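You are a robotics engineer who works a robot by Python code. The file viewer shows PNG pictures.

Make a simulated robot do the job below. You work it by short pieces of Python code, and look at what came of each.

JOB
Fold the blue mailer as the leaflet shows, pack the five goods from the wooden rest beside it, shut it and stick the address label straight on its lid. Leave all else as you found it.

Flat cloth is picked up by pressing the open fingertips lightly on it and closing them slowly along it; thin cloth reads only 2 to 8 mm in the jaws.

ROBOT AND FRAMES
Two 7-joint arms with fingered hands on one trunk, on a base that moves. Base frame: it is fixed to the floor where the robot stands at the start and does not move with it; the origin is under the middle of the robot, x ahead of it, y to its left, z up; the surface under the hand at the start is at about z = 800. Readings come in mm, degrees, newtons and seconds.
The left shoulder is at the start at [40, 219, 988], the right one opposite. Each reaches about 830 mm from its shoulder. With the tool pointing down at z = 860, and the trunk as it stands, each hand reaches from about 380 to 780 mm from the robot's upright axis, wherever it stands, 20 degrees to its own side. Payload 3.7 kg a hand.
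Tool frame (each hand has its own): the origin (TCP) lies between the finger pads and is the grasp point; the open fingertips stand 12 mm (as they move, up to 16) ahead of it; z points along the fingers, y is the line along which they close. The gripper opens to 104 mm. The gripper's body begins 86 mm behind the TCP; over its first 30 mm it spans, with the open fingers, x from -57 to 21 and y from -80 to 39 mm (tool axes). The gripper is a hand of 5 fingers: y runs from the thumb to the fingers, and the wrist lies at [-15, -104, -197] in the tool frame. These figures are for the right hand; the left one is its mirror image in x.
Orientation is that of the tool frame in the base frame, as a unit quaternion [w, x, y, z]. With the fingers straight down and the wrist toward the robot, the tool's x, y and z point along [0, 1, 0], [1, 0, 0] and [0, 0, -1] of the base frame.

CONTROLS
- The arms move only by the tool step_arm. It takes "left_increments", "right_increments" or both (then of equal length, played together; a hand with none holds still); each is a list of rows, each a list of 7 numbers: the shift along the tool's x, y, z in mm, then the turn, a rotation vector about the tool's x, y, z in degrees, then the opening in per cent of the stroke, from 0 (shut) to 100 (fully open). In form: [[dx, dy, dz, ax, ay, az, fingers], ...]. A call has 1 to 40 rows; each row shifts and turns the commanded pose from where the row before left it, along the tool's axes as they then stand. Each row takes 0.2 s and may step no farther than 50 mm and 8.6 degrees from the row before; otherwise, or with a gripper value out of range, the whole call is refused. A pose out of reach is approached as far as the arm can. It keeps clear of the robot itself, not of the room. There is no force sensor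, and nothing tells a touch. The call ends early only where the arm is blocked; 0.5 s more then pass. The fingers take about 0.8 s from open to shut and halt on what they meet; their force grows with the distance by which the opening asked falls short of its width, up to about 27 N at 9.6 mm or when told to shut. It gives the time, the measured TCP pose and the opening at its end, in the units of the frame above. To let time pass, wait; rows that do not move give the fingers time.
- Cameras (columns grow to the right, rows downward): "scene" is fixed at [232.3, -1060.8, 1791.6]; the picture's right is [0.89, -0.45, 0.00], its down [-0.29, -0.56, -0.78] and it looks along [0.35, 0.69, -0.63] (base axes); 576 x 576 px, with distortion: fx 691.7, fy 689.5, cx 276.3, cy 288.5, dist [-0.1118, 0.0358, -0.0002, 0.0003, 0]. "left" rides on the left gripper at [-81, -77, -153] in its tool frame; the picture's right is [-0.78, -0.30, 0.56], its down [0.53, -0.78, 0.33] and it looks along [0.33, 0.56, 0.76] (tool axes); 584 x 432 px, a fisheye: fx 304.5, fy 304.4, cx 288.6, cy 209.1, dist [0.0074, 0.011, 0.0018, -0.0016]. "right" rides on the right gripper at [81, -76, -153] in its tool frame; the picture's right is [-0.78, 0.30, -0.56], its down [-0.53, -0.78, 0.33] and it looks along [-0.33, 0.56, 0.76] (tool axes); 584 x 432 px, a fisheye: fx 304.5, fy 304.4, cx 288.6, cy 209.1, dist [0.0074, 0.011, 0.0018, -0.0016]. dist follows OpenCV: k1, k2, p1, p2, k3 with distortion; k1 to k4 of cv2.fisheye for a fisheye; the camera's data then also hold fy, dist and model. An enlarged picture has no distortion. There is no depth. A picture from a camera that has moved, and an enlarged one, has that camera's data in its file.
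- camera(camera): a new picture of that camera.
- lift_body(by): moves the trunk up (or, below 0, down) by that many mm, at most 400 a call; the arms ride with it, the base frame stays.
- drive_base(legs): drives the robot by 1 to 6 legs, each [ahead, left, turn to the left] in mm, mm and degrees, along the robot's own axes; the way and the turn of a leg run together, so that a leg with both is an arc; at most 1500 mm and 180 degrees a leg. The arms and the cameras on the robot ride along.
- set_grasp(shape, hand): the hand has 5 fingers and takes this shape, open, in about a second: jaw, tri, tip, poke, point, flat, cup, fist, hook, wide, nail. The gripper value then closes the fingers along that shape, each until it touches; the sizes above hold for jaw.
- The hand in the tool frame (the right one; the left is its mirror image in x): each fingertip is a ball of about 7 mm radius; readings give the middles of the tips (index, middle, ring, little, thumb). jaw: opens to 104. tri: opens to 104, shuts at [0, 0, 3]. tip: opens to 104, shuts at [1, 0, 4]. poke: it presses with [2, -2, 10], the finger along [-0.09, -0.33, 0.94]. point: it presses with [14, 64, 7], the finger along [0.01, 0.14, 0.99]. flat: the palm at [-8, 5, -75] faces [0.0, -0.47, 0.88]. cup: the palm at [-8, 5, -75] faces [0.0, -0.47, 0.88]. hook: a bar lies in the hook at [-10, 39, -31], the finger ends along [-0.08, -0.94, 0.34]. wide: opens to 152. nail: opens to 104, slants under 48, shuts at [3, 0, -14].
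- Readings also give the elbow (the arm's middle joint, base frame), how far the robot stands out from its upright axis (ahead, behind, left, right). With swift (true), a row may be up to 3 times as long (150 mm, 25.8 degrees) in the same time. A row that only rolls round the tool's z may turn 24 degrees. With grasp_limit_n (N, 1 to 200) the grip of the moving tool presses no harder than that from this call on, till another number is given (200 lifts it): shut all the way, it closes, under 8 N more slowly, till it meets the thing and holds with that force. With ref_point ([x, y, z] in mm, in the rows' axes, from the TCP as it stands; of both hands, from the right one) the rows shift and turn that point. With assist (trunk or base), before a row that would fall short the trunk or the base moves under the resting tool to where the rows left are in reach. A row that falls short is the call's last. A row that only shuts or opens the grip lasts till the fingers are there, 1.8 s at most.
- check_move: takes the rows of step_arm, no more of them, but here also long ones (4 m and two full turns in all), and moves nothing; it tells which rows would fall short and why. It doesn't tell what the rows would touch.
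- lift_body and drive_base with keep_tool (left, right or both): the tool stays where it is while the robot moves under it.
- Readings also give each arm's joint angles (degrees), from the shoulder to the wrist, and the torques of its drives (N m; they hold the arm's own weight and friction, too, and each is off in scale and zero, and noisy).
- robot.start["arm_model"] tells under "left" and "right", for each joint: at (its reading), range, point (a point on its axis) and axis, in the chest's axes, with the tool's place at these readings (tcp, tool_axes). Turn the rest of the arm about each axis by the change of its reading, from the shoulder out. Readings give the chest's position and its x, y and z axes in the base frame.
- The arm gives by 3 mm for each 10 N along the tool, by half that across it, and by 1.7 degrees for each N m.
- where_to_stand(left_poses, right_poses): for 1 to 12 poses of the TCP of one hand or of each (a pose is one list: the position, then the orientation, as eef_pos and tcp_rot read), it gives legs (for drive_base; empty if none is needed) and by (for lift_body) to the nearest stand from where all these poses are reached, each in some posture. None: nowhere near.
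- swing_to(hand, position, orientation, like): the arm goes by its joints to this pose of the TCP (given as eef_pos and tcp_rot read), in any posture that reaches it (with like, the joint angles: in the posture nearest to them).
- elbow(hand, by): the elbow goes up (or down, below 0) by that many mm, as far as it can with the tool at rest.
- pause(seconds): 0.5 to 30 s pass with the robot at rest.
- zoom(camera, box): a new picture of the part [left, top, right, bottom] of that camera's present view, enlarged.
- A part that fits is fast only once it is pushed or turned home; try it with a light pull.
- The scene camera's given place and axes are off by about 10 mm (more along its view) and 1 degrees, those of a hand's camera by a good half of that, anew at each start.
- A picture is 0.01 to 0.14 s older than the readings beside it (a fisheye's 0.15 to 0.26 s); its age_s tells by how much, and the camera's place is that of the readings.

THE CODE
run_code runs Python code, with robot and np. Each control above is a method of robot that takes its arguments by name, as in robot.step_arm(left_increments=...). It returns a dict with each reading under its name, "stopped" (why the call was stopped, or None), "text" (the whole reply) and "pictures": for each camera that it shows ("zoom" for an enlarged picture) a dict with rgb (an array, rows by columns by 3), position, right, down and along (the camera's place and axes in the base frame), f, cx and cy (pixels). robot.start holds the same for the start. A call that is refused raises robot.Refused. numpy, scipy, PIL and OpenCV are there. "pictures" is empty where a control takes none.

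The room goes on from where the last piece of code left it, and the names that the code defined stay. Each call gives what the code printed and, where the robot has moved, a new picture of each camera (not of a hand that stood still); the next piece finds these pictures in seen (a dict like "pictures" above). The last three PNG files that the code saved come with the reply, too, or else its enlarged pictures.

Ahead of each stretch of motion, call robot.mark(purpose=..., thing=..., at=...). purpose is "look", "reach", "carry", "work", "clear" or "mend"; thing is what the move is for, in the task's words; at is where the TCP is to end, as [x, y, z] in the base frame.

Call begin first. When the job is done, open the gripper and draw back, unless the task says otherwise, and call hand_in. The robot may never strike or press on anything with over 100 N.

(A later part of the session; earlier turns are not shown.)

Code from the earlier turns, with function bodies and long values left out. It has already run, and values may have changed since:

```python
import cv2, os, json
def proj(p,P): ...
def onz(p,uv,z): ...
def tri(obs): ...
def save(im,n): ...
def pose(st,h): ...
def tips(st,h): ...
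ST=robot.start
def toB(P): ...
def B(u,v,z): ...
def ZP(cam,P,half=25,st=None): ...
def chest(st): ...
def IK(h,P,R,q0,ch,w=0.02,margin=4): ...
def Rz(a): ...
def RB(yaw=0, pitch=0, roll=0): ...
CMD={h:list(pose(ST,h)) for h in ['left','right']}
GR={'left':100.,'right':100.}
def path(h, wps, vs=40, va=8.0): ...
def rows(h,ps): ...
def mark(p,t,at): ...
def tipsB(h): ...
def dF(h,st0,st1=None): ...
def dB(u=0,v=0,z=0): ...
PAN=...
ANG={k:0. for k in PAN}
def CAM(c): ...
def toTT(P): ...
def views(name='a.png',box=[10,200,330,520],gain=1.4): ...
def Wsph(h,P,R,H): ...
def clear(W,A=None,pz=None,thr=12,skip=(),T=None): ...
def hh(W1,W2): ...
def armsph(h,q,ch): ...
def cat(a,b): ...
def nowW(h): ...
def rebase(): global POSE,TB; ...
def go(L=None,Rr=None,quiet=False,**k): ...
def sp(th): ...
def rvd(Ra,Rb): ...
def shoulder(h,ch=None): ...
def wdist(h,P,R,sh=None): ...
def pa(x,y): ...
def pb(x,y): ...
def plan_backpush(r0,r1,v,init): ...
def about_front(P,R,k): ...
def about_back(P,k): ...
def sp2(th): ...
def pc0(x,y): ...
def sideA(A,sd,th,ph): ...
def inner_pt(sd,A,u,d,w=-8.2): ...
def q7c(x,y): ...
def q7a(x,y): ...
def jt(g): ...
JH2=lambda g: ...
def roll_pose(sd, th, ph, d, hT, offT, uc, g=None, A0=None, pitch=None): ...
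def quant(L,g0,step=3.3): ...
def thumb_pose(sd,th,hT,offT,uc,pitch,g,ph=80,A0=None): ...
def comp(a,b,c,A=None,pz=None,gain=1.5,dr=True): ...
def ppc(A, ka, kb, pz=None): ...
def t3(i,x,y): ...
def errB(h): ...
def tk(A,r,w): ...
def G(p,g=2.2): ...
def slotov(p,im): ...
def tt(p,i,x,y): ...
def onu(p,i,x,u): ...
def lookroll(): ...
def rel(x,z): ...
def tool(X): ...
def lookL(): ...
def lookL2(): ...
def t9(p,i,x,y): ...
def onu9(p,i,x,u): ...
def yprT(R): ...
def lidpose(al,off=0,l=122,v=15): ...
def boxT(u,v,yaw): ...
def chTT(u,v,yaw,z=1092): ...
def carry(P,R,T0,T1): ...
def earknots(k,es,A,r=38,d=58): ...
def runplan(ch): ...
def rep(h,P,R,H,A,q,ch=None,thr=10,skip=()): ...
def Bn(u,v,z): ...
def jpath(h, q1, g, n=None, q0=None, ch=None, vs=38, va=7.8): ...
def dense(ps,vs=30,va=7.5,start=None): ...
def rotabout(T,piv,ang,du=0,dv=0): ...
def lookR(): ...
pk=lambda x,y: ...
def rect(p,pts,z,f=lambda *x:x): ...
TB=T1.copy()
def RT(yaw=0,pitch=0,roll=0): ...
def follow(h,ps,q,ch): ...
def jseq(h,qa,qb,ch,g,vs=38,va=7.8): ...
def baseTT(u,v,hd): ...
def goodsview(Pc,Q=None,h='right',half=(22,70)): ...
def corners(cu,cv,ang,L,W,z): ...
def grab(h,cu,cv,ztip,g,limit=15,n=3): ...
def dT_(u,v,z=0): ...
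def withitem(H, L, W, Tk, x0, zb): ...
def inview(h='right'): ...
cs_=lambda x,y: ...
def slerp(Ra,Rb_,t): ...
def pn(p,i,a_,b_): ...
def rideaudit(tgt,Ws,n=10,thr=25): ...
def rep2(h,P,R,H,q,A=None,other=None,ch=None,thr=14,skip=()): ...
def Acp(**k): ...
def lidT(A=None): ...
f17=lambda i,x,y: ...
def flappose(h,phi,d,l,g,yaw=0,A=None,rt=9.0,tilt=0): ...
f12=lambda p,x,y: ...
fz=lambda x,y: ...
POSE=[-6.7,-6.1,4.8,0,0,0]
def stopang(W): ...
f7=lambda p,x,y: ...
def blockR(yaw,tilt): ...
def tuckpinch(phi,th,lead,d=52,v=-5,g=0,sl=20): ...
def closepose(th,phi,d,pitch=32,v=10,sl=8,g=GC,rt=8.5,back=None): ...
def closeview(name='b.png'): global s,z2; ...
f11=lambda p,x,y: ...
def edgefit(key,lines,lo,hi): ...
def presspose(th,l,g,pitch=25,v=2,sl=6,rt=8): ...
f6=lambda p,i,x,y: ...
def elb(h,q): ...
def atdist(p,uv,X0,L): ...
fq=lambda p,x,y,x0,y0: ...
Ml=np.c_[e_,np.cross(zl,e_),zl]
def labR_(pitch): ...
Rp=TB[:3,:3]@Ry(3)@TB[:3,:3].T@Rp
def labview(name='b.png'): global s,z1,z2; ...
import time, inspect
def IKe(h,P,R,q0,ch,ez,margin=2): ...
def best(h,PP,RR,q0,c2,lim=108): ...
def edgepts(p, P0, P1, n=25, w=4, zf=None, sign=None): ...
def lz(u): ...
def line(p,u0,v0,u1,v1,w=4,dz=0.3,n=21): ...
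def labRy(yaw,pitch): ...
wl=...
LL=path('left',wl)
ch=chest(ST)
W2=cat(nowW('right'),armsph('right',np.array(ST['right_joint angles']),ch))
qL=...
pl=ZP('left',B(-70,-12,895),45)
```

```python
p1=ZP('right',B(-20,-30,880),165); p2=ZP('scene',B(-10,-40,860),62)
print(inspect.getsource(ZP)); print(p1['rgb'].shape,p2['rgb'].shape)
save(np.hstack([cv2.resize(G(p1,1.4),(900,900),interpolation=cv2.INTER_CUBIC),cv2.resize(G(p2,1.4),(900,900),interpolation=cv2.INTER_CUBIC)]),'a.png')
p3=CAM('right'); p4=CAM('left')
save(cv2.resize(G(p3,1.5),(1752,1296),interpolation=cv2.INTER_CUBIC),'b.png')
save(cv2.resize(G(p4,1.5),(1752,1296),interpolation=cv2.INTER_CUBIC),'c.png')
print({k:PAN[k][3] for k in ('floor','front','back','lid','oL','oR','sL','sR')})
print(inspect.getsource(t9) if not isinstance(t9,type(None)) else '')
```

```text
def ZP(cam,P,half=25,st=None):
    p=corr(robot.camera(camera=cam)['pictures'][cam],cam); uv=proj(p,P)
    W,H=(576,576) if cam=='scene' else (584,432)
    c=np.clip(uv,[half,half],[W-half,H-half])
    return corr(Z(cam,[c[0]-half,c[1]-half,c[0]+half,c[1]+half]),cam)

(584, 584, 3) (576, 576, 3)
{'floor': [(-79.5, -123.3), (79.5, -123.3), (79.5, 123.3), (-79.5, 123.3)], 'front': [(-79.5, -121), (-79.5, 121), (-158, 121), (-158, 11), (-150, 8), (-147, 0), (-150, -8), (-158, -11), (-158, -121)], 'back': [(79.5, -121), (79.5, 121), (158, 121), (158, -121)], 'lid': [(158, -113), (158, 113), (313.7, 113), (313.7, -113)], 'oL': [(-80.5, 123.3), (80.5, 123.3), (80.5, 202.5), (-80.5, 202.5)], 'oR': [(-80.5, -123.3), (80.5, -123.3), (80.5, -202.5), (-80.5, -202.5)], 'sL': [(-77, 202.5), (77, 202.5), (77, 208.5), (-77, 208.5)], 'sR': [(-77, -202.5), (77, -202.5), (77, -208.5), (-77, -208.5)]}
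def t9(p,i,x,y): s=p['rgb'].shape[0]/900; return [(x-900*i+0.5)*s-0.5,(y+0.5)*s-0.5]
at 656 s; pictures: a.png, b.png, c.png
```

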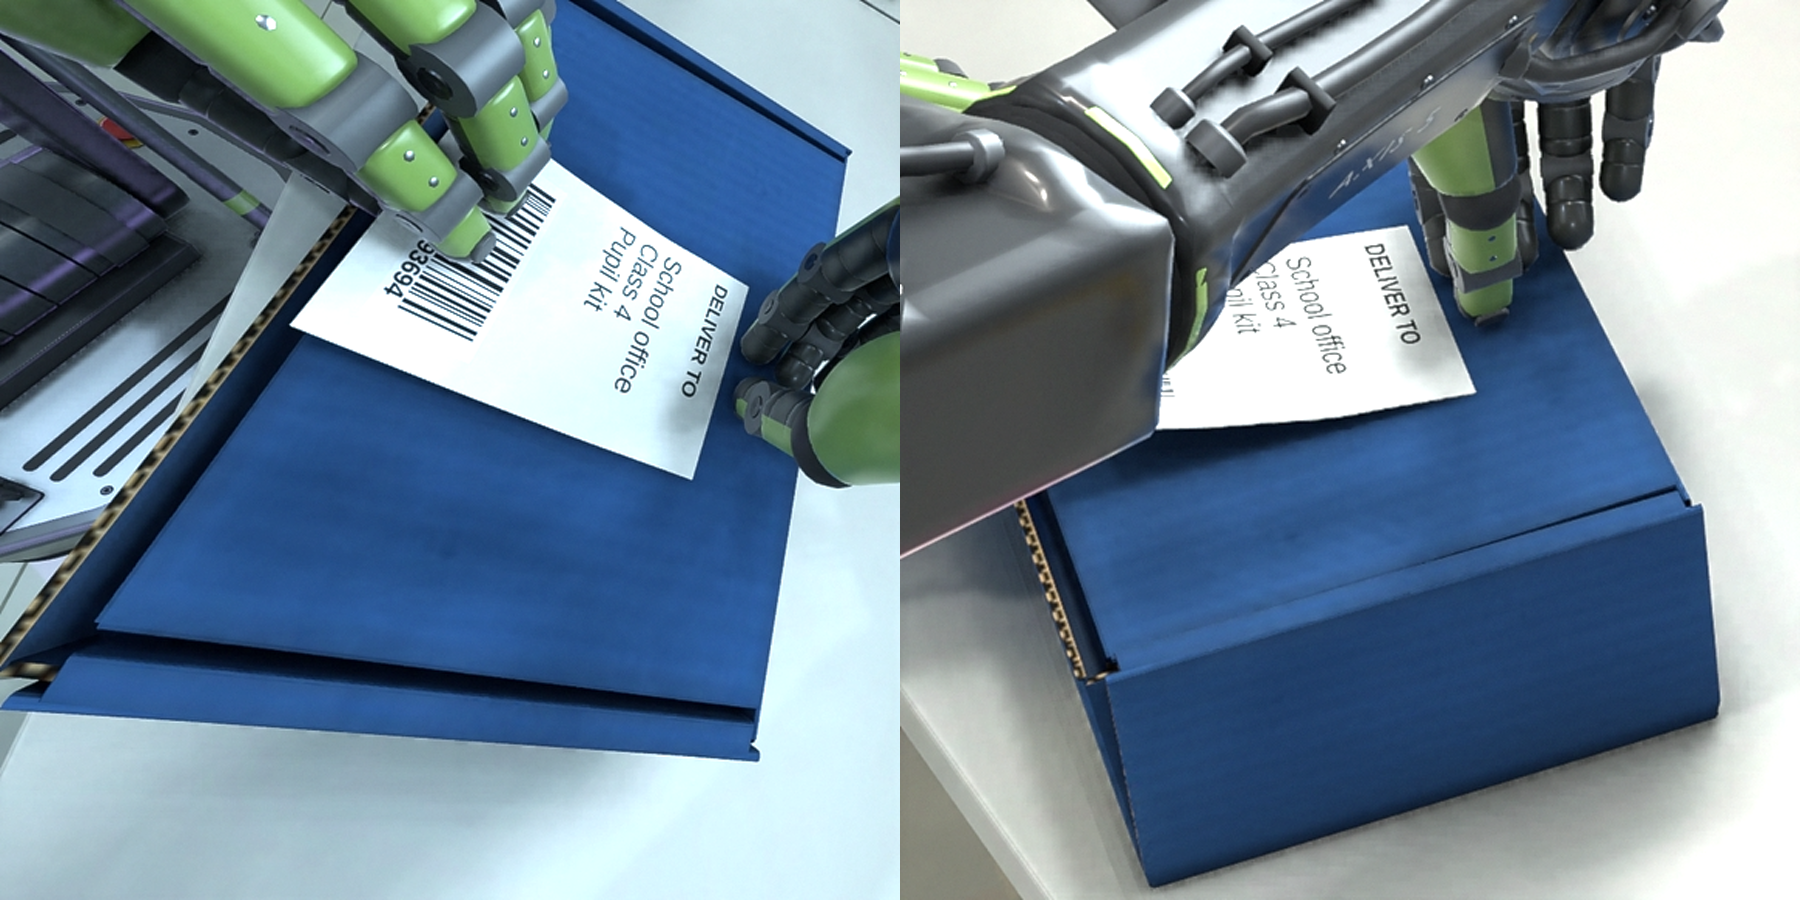

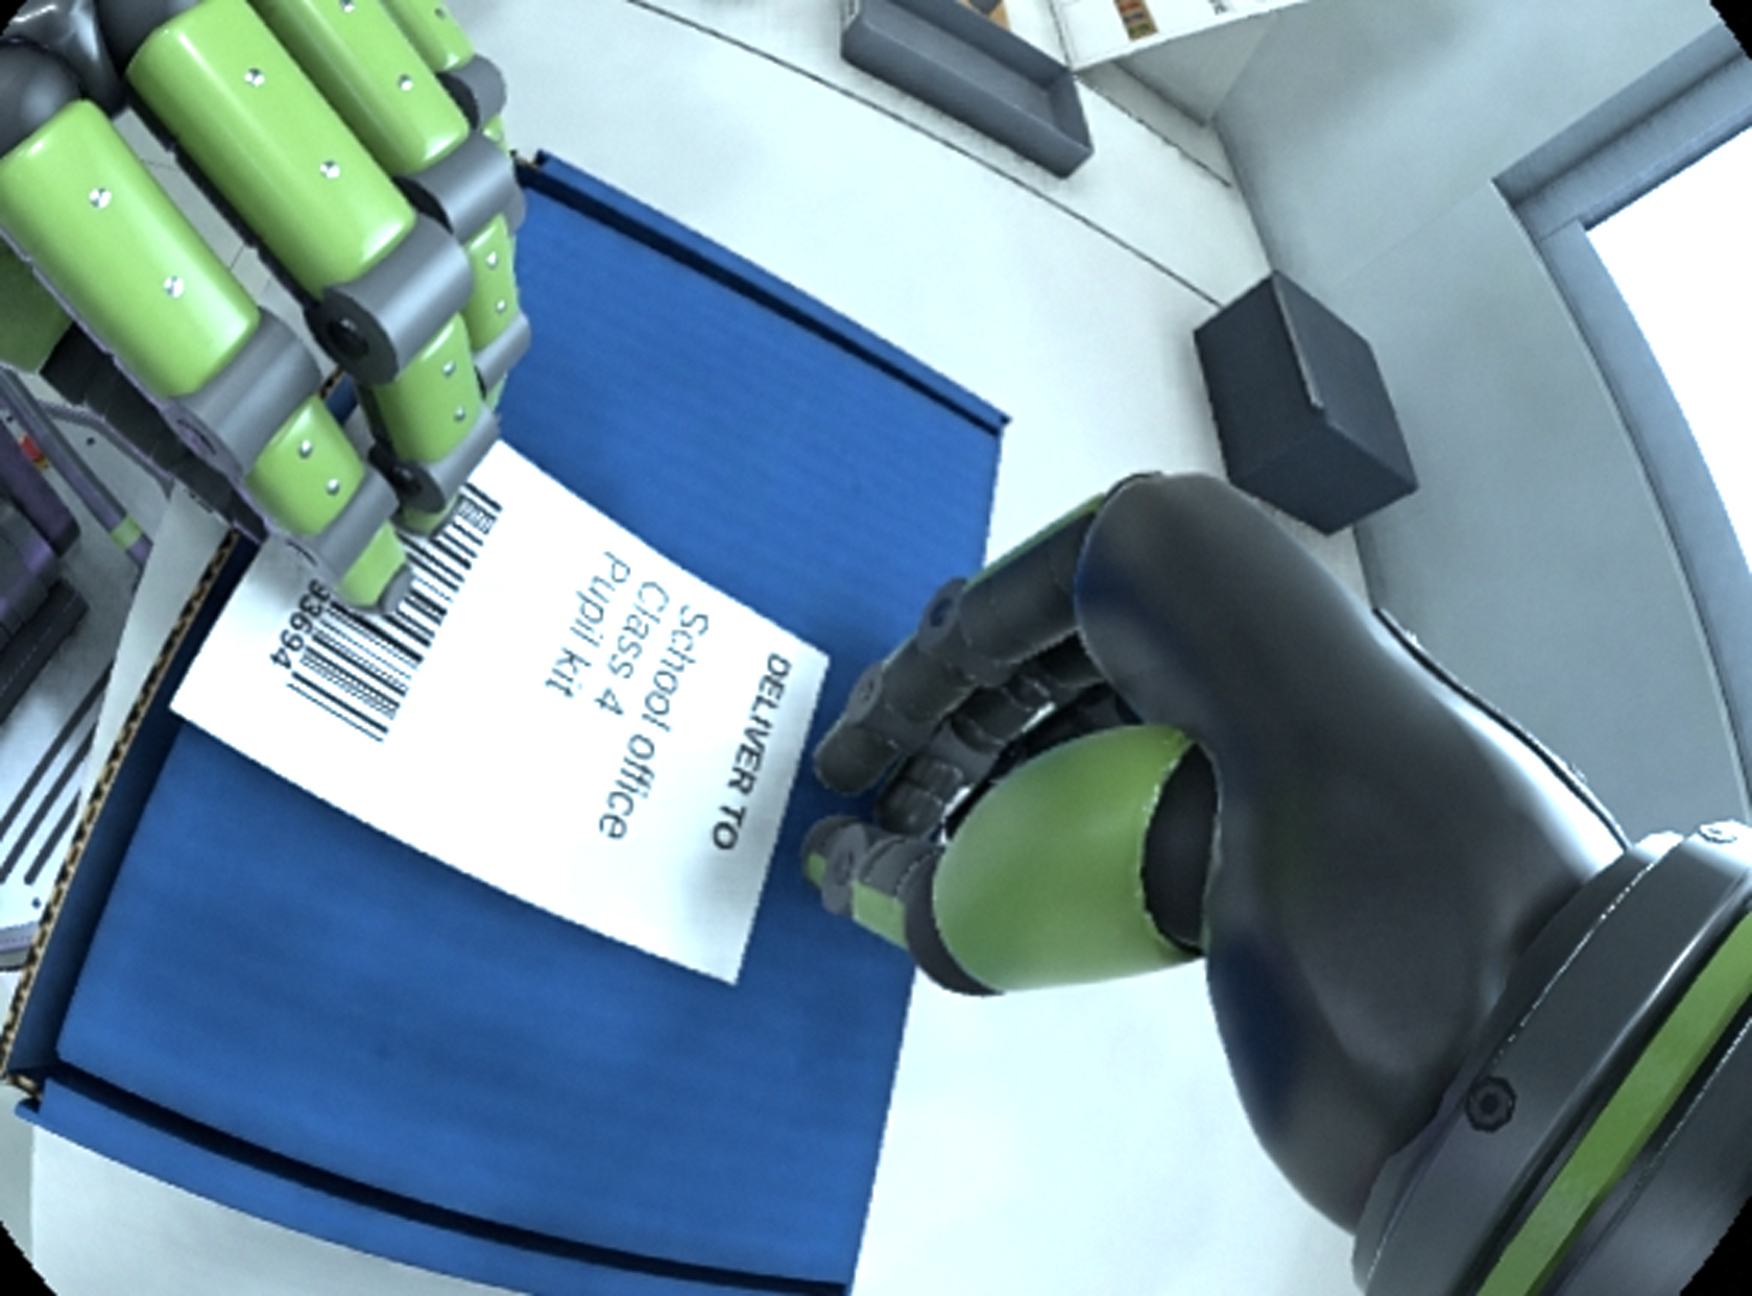

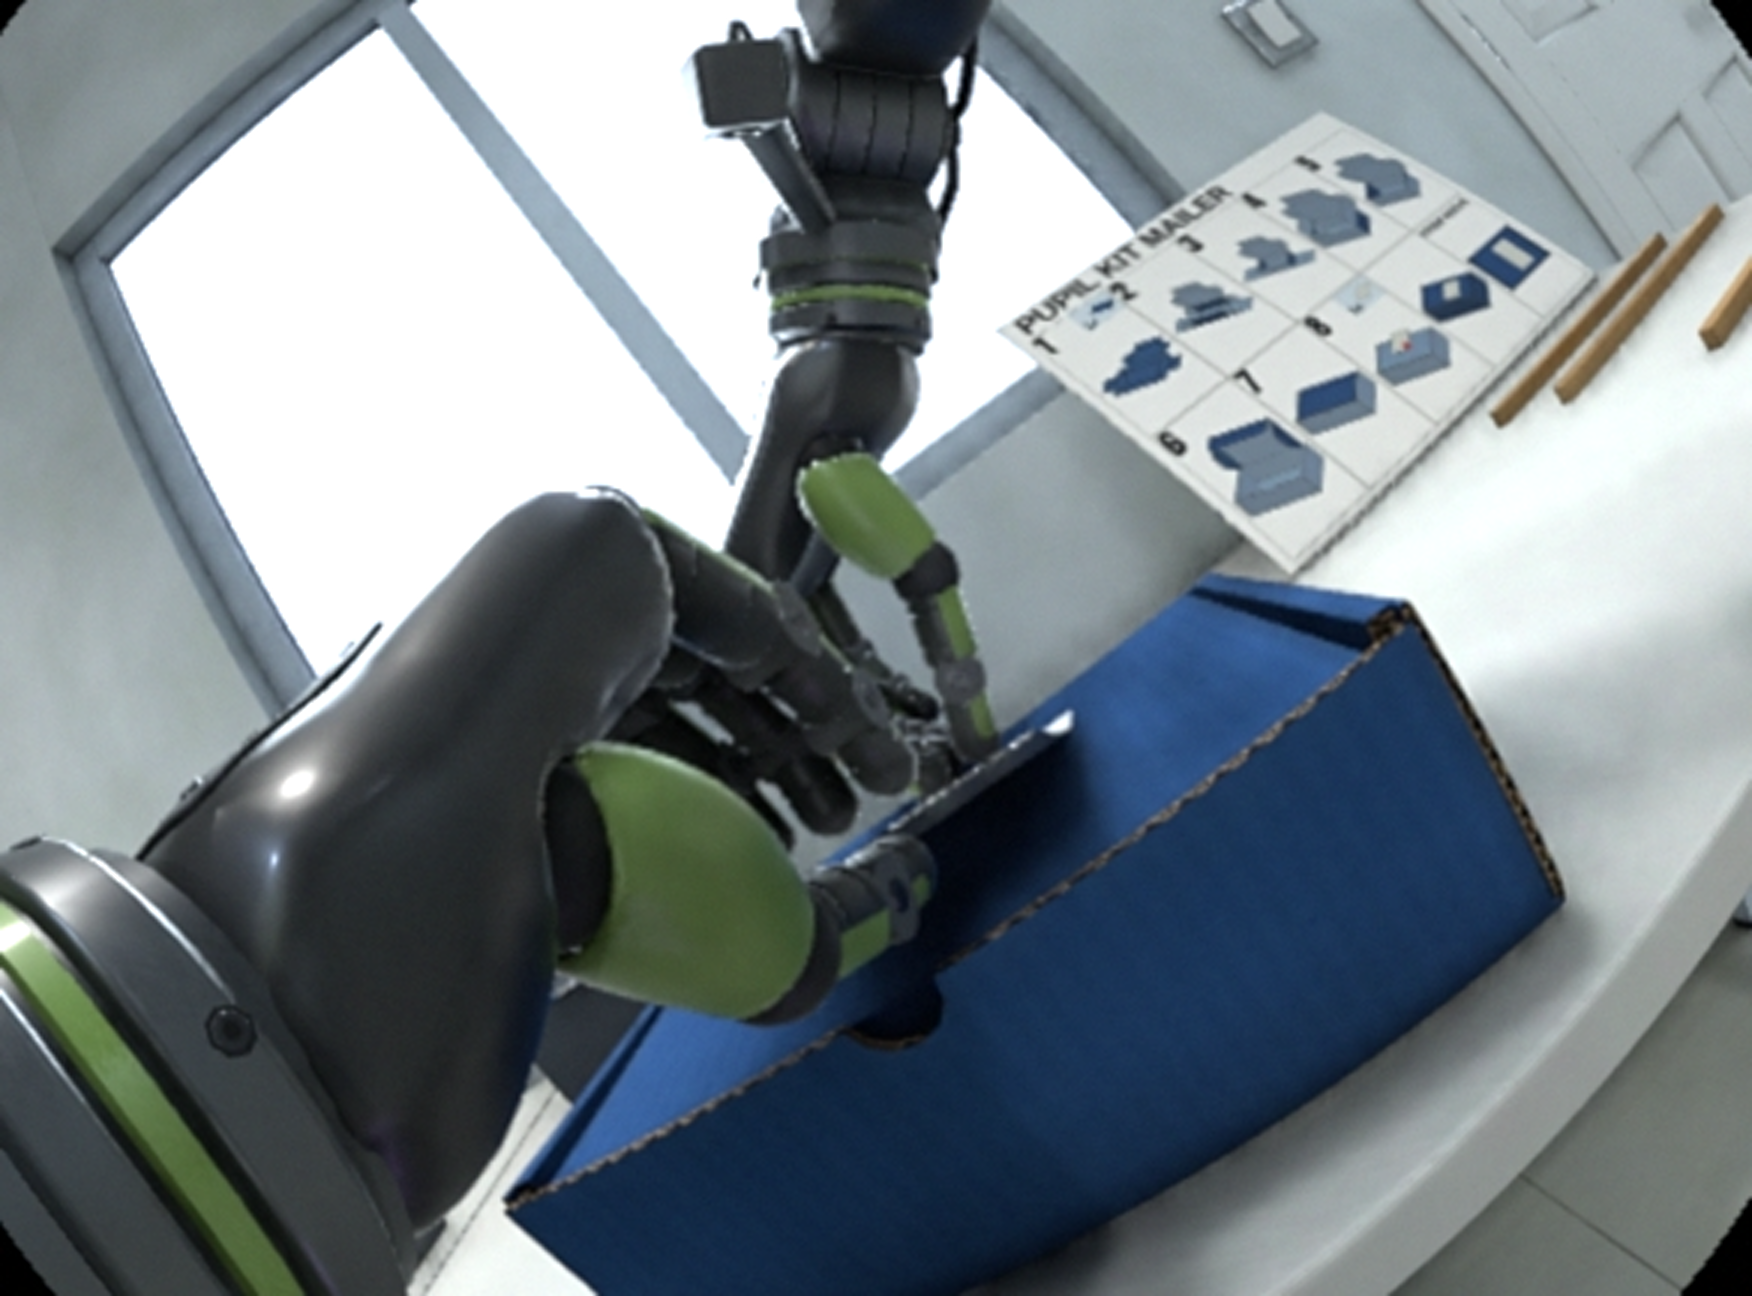

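```python
for nm,(x,y),z in [('lidFR',(97,627),876),('lidHR',(752,708),881),('lidHL',(842,163),881),('labFR',(692,479),880),('labFL',(748,287),880)]:
    print(nm,toB(onz(p1,t9(p1,0,x,y),z)).round(1))
for nm,(x,y),z in [('lidFR',(1105,660),876),('lidHR',(1678,486),881),('labFR',(1475,393),880),('labFL',(1409,226),880),('botF',(1151,886),800),('botB',(1719,715),800)]:
    print('scene',nm,toB(onz(p2,t9(p2,1,x,y),z)).round(1))
NR,e=tri([(p1,t9(p1,0,290,324)),(pl,[(1059+.5)*584/1200-.5,(133+.5)*584/1200-.5])]); print('NR',toB(NR).round(1),e)
P,R=pose(ST,'left'); print('NR in tool',((NR-P)@R).round(1))
# earlier
print('thumb',tipsB('left')[4].round(1))
```

```text
lidFR [ -94.4 -109.4  876. ]
lidHR [  57.7 -116.2  881. ]
lidHL [ 67.  107.7 881. ]
labFR [ 22.8 -57.8 880. ]
labFL [ 28.8  17.9 880. ]
scene lidFR [ -97.5 -108.1  876. ]
scene lidHR [  58.6 -116.   881. ]
scene labFR [ 21.9 -55.9 880. ]
scene labFL [ 28.2  19.9 880. ]
scene botF [ -98.9 -118.1  800. ]
scene botB [  61.4 -124.8  800. ]
NR [-89.1 -46.8 901.9] [1.5263088305693087, 1.526308830569258]
NR in tool [-40.5  -5.2  -4.5]
thumb [-78.6  -8.6 895.8]
at 656 s; pictures: none, as the robot has not moved
```

```python
pa=ZP('right',B(-35,-50,890),95); pb=ZP('scene',B(-20,-50,890),24)
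save(np.hstack([cv2.resize(G(pa,1.0),(900,900),interpolation=cv2.INTER_CUBIC),cv2.resize(G(pb,1.2),(900,900),interpolation=cv2.INTER_CUBIC)]),'a.png')
# right edge lies in the vertical plane through FR and NR
FRp=np.array([22.8,-57.8]); NRp=np.array([-89.1,-48.6]); d=(NRp-FRp)/np.linalg.norm(NRp-FRp)
for nm,p in(('right',pa),('scene',pb)):
    img=cv2.GaussianBlur(p['rgb'].astype(np.float32),(0,0),0.7)[:,:,0]; out=[]
    for t in np.arange(3,112,6):
        xy=FRp+d*t; zs=np.arange(870,912,0.1); uv=np.array([proj(p,B(xy[0],xy[1],z)) for z in zs]).reshape(-1,2).astype(np.float32)
        v=cv2.remap(img,uv[:,0][None],uv[:,1][None],cv2.INTER_LINEAR)[0]; g_=v[4:]-v[:-4]; out.append((int(t),round(float(zs[g_.argmax()+2]),1)))
    print(nm,out)
pl2=ZP('left',B(-40,-50,892),28); save(cv2.resize(G(pl2,1.5),(1200,1200),interpolation=cv2.INTER_CUBIC),'b.png')
```

```text
right [(3, 878.3), (9, 879.4), (15, 880.3), (21, 880.4), (27, 881.0), (33, 881.7), (39, 882.5), (45, 883.5), (51, 884.7), (57, 886.7), (63, 887.8), (69, 889.1), (75, 890.1), (81, 892.6), (87, 893.3), (93, 896.3), (99, 898.3), (105, 899.2), (111, 900.7)]
scene [(3, 882.0), (9, 882.6), (15, 883.3), (21, 883.7), (27, 884.5), (33, 884.9), (39, 908.4), (45, 886.3), (51, 887.8), (57, 889.1), (63, 890.6), (69, 891.9), (75, 893.4), (81, 894.9), (87, 896.7), (93, 871.6), (99, 870.2), (105, 870.2), (111, 870.2)]
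at 656 s; pictures: a.png, b.png
```

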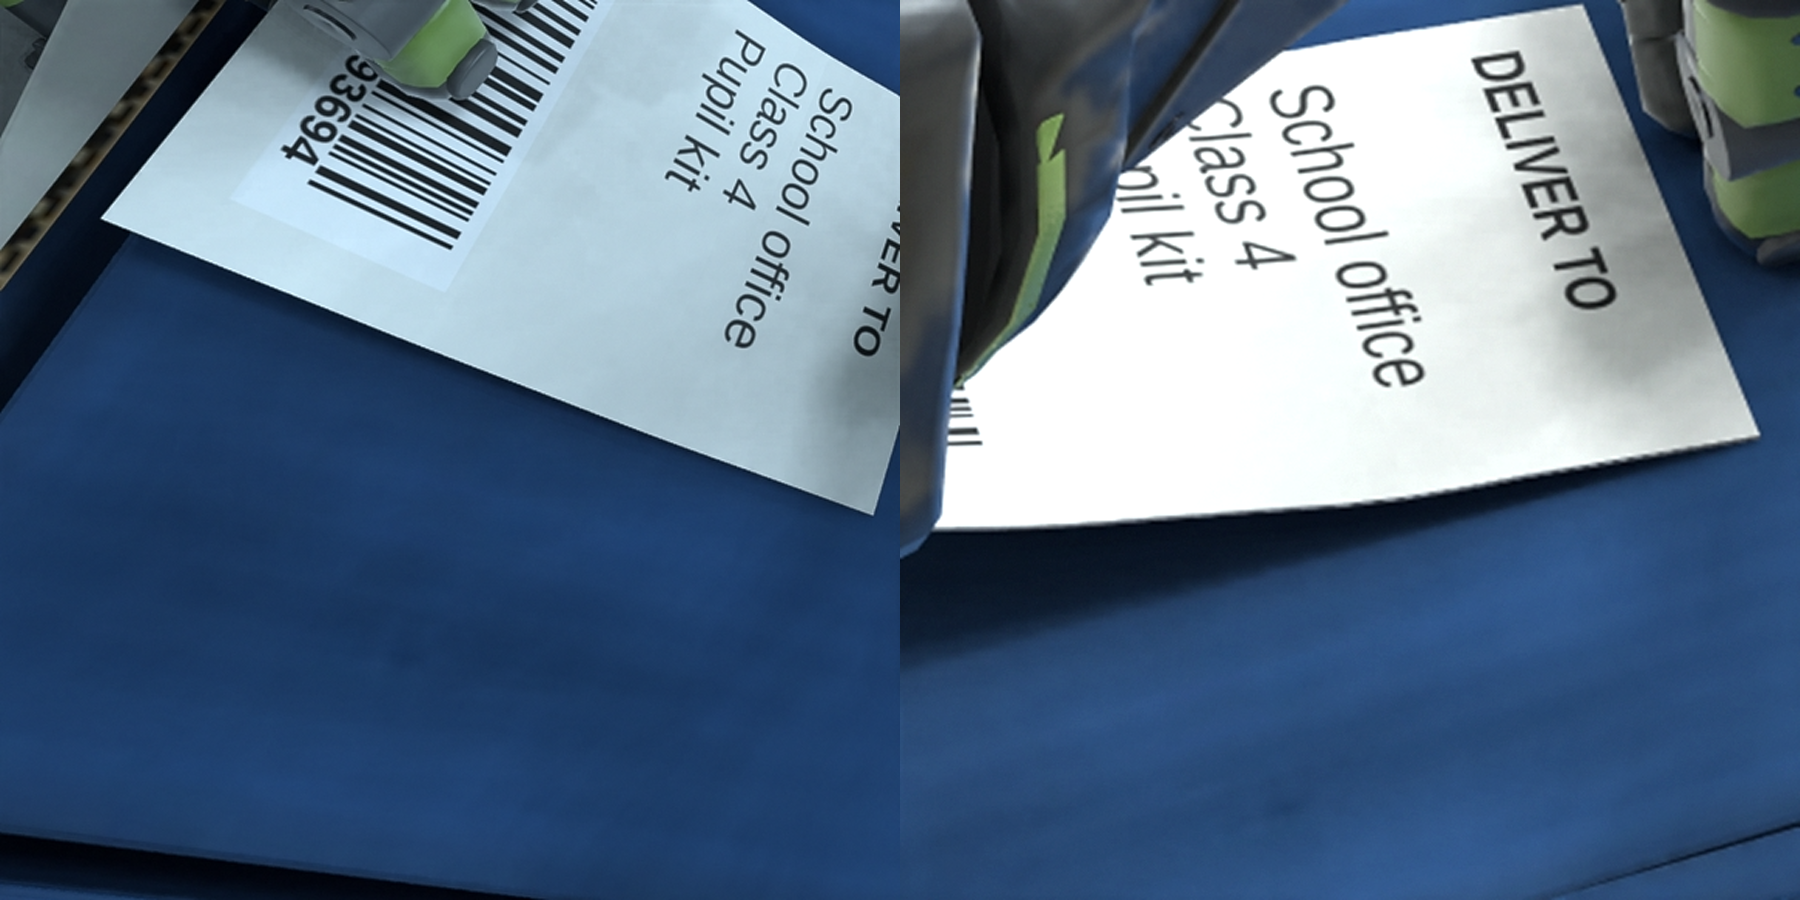

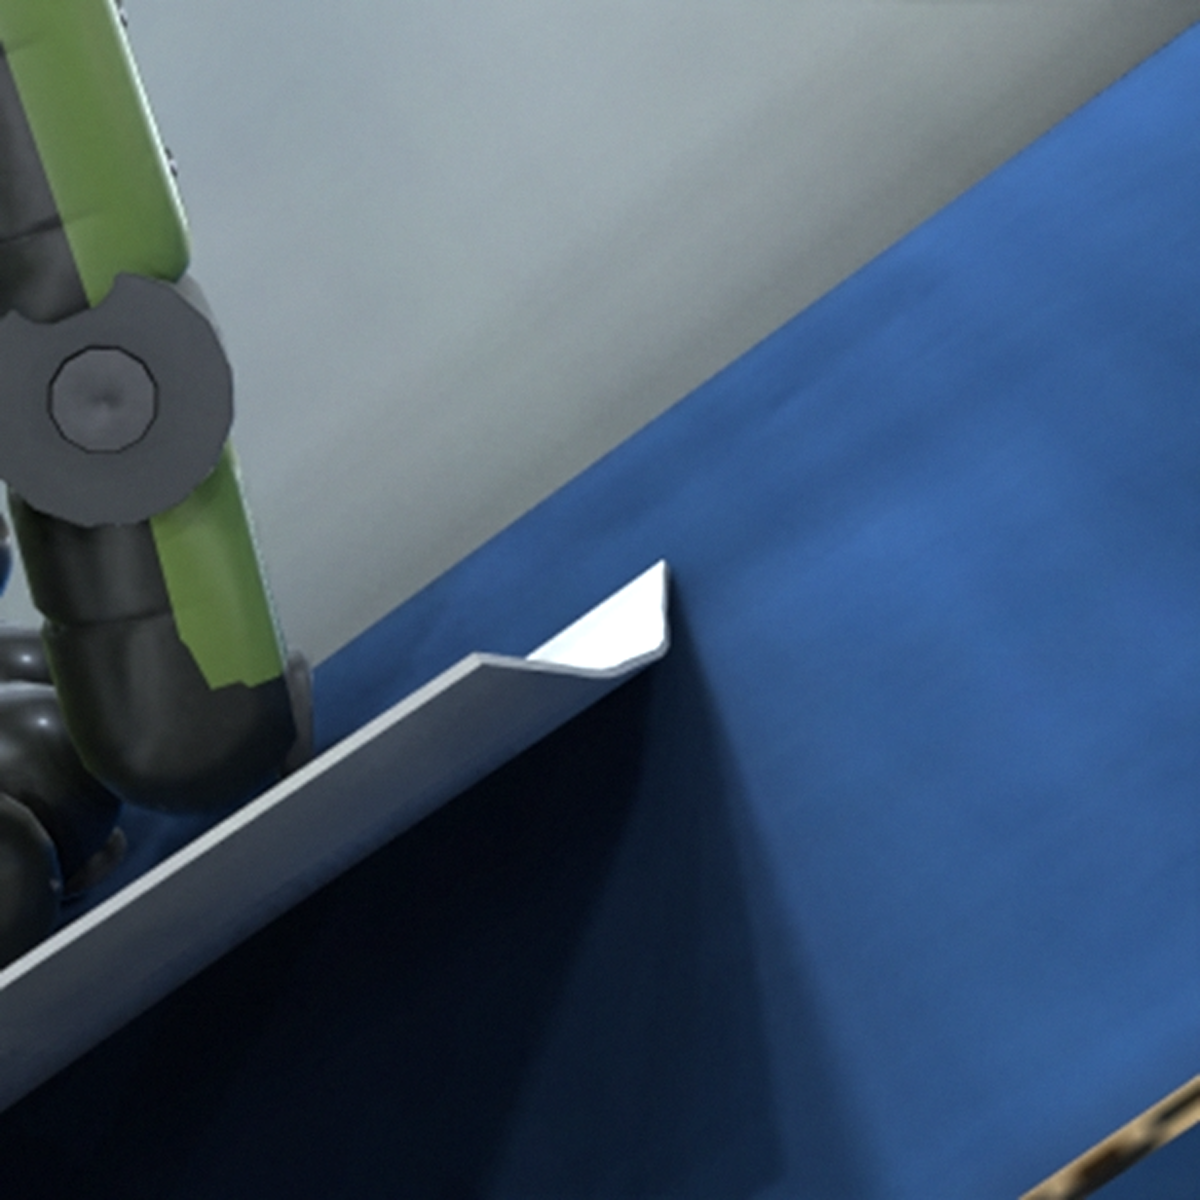

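```python
TBold=TB.copy()
POSE=[-17.1,-1.0,-2.4,0,0,0]; rebase()
TGT=[B(57.3,-57.7,880.2),B(57.3,18.5,880.2),B(-57.3,18.5,876.6),B(-57.3,-57.7,876.6)]
for nm,(x,y),z in [('lidFR',(97,627),876),('lidHR',(752,708),881),('lidHL',(842,163),881),('labFR',(692,479),880),('labFL',(748,287),880)]:
    print(nm,toB(onz(p1,t9(p1,0,x,y),z)).round(1))
print('NR',toB(NR).round(1)); print(tipsB('left').round(1)); print(tipsB('right').round(1))
print(line(p1,-60,-114,70,-114,w=4),line(p1,80,-105,80,-60,w=5))
for h in('left','right'): print(h,toB(CMD[h][0]).round(1),toB(pose(ST,h)[0]).round(1))
print(toTT(B(0,0,800)),[toTT(B(-80,v,800)).round(0) for v in(-123,123)])
```

```text
lidFR [ -72.7 -111.6  876. ]
lidHR [  79.5 -112.   881. ]
lidHL [ 79.5 112.2 881. ]
labFR [ 42.2 -55.1 880. ]
labFL [ 45.   20.8 880. ]
NR [-70.  -48.8 901.9]
[[-49.2 -17.7 912.8]
 [-47.5  -1.6 911.9]
 [-48.8  15.3 915.3]
 [-55.2  32.3 923.9]
 [-61.1 -10.2 895.8]]
[[ 51.   -1.7 888.4]
 [ 67.3  -7.6 888.5]
 [ 85.3  -7.4 890.7]
 [100.1  -7.  901.2]
 [ 54.1 -23.2 889.4]]
yaw -0.13  mid -111.8  rms 0.04 yaw 0.00  mid 82.3  rms 0.10
left [-56.6  -9.4 906. ] [-56.5 -10.2 906. ]
right [ 53.8 -16.4 887. ] [ 56.2 -13.  892.1]
[-70.2  22.5 800. ] [array([-175.,  -80.,  800.]), array([-122.,  160.,  800.])]
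at 656 s; pictures: none, as the robot has not moved
```

```python
Pl0,Rl0=CMD['left']; gl=GR['left']
Pl1=Pl0+dB(15,-3.8,0) if callable(dB) else None
RR_=path('right',[(B(54,-16.5,904),Rp,5,2),(B(36,-18.5,908),Rp,5,3)])
LL=[(Pl0,Rl0,gl)]*2+path('left',[(Pl1,Rl0,gl,3)])
mark('mend','address label',Pl1)
go(L=LL,Rr=RR_)
print(tipsB('left').round(1))
labview()
```

```text
left B [-41.2 -14.3 905.1] err [ 0.4 -1.1 -0.9] rot [0.  0.1 0.3] gap 10.5 q [36, 27, -94, 117, -57, -93, 88]
right B [ 37.2 -17.8 907. ] err [ 1.2  0.7 -1. ] rot [-0.1  0.1  0.1] gap 5.3 q [82, 14, -95, 68, 114, -55, -48]
[[-33.8 -21.8 911.9]
 [-32.1  -5.6 911. ]
 [-33.4  11.3 914.3]
 [-39.8  28.3 922.9]
 [-46.1 -13.2 894.4]]
at 658 s; pictures: scene, right, left, b.png
```

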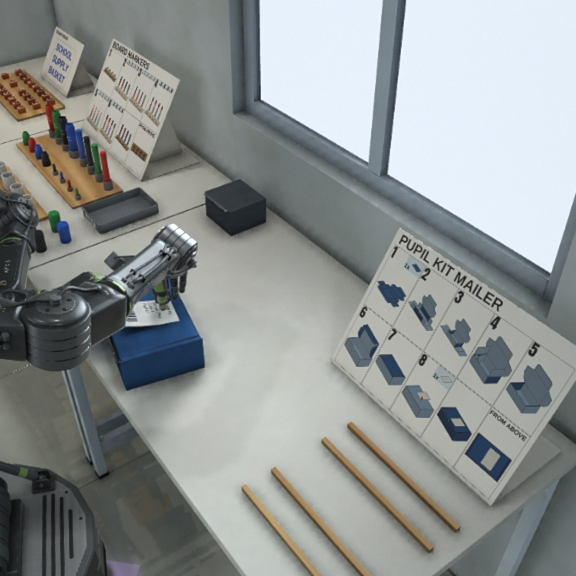

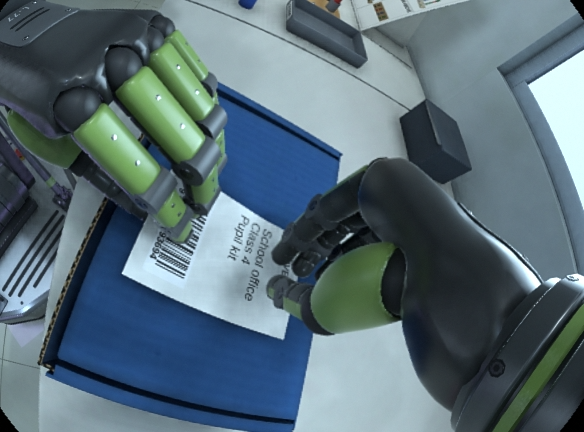

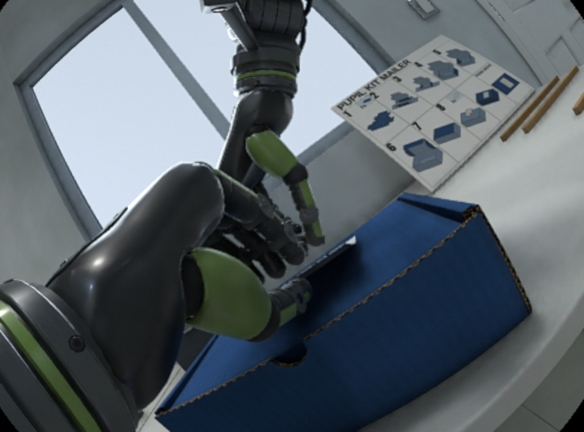

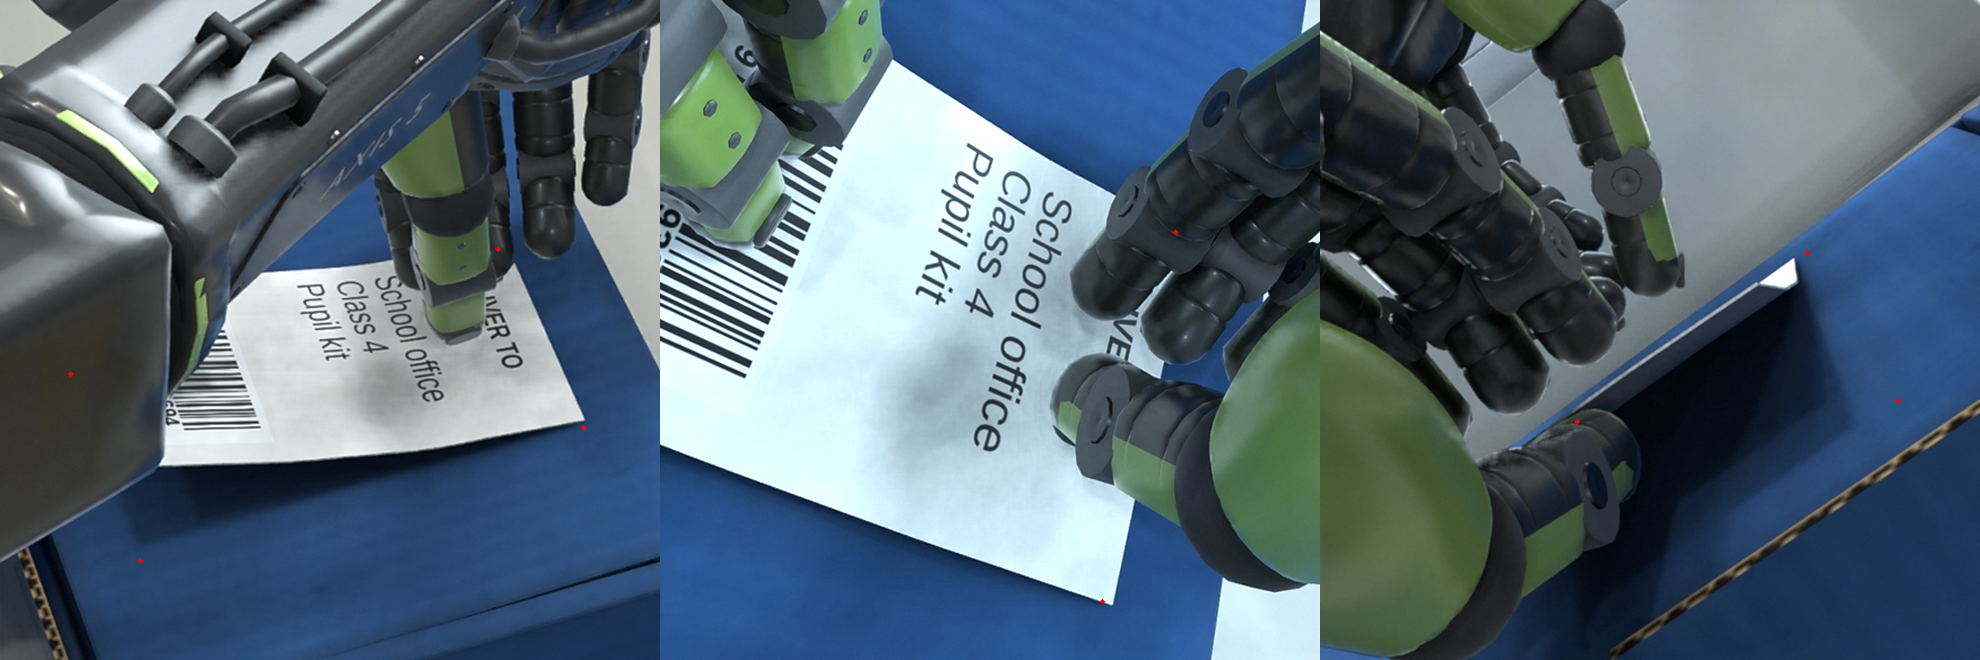

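```python
p1=ZP('right',B(-10,-30,880),150); pl=ZP('left',tips(ST,'left')[4]+dB(0,-15,5),45)
save(np.hstack([cv2.resize(G(p1,1.2),(900,900),interpolation=cv2.INTER_CUBIC),cv2.resize(G(pl,1.7),(900,900),interpolation=cv2.INTER_CUBIC)]),'a.png')
print('label far',line(p1,59,-55,59,-42)); print('lid right',line(p1,-60,-114,70,-114,w=4))
print(ST['left_fingertips'],ST['left_joint torques'])
```

```text
label far yaw -1.22  mid 59.4  rms 0.09
lid right yaw 0.00  mid -112.6  rms 0.00
[[-5.7, 10.8, 2.6], [10.4, 8.6, 2.9], [27.0, 8.1, -1.8], [43.2, 8.8, -13.7], [-0.4, -11.6, 2.2]] [8.66, 0.64, 3.9, 5.56, -1.1, -0.21, -0.01]
at 658 s; pictures: a.png
```

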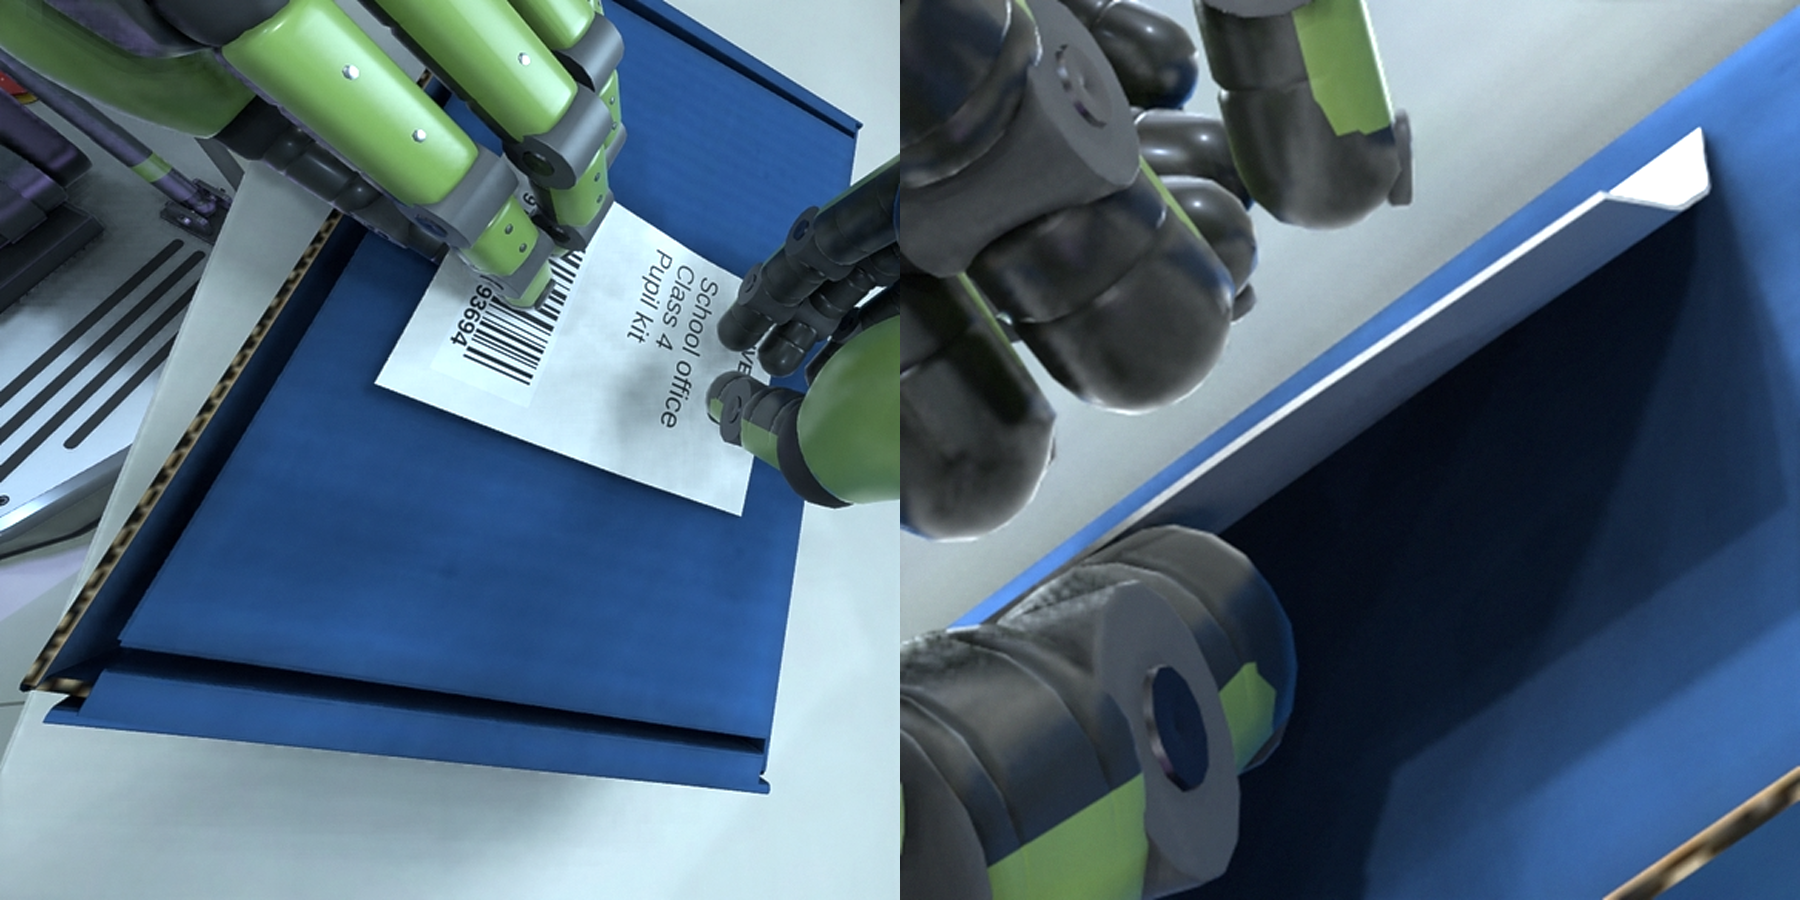

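```python
NR,e=tri([(p1,t9(p1,0,374,382)),(pl,t9(pl,1,1603,192))]); print('NR',toB(NR).round(1),e)
print('NR z900.5',toB(onz(p1,t9(p1,0,374,382),900.5)).round(1))
print('FR',toB(onz(p1,t9(p1,0,741,516),880.5)).round(1))
for nm,(x,y),z in [('lidFR',(119,641),876),('lidHR',(764,739),881),('lidHL',(854,133),881)]: print(nm,toB(onz(p1,t9(p1,0,x,y),z)).round(1))
P,R=pose(ST,'left'); print('NR in tool',((NR-P)@R).round(1))
```

```text
NR [-53.6 -53.2 902.8] [1.7916955967457762, 1.791695596745797]
NR z900.5 [-53.6 -54.7 900.5]
FR [ 59.3 -57.8 880.5]
lidFR [ -74.1 -112.1  876. ]
lidHR [  80.4 -112.7  881. ]
lidHL [ 79.8 116.6 881. ]
NR in tool [-40.5  -3.2  -4.6]
at 658 s; pictures: none, as the robot has not moved
```

```python
Pl0,Rl0=CMD['left']; gl=GR['left']; st0=ST
Rl1=TB[:3,:3]@Rz(1.5)@TB[:3,:3].T@Rl0; Pl1=Pl0+dB(0,-2.5,-2)
LL=path('left',[(Pl1,Rl1,gl,2),(None,None,None,7)])
RR_=path('right',[(B(35,-20,900),Rp,5,2),(None,None,None,1),(B(34,-21,885),Rp,5,3),(None,None,None,3)])
mark('work','address label',B(34,-21,885))
go(L=LL,Rr=RR_)
print(dF('right',st0),dF('left',st0)); print(tipsB('left').round(1)); print(tipsB('right').round(1))
labview()
```

```text
left B [-42.2 -15.3 903.4] err [-0.6  0.3 -0.6] rot [-0.1  0.2 -0. ] gap 11.1 q [35, 25, -93, 116, -57, -94, 88]
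right B [ 35.5 -16.9 891.6] err [1.5 4.1 6.6] rot [ 0.3 -0.3  0. ] gap 5.7 q [80, 14, -94, 67, 113, -54, -50]
[  0.7   0.3 -13.6] [ 1.7 -1.2 -0.4]
[[-34.7 -22.6 910.2]
 [-33.4  -6.5 909.2]
 [-34.9  10.4 912.6]
 [-41.7  27.3 921.1]
 [-47.2 -14.4 892.7]]
[[ 30.4  -7.1 887.9]
 [ 47.1 -10.4 888.3]
 [ 64.6 -11.3 890.3]
 [ 79.4 -11.  900.9]
 [ 34.1 -28.  889.3]]
at 660 s; pictures: scene, right, b.png
```

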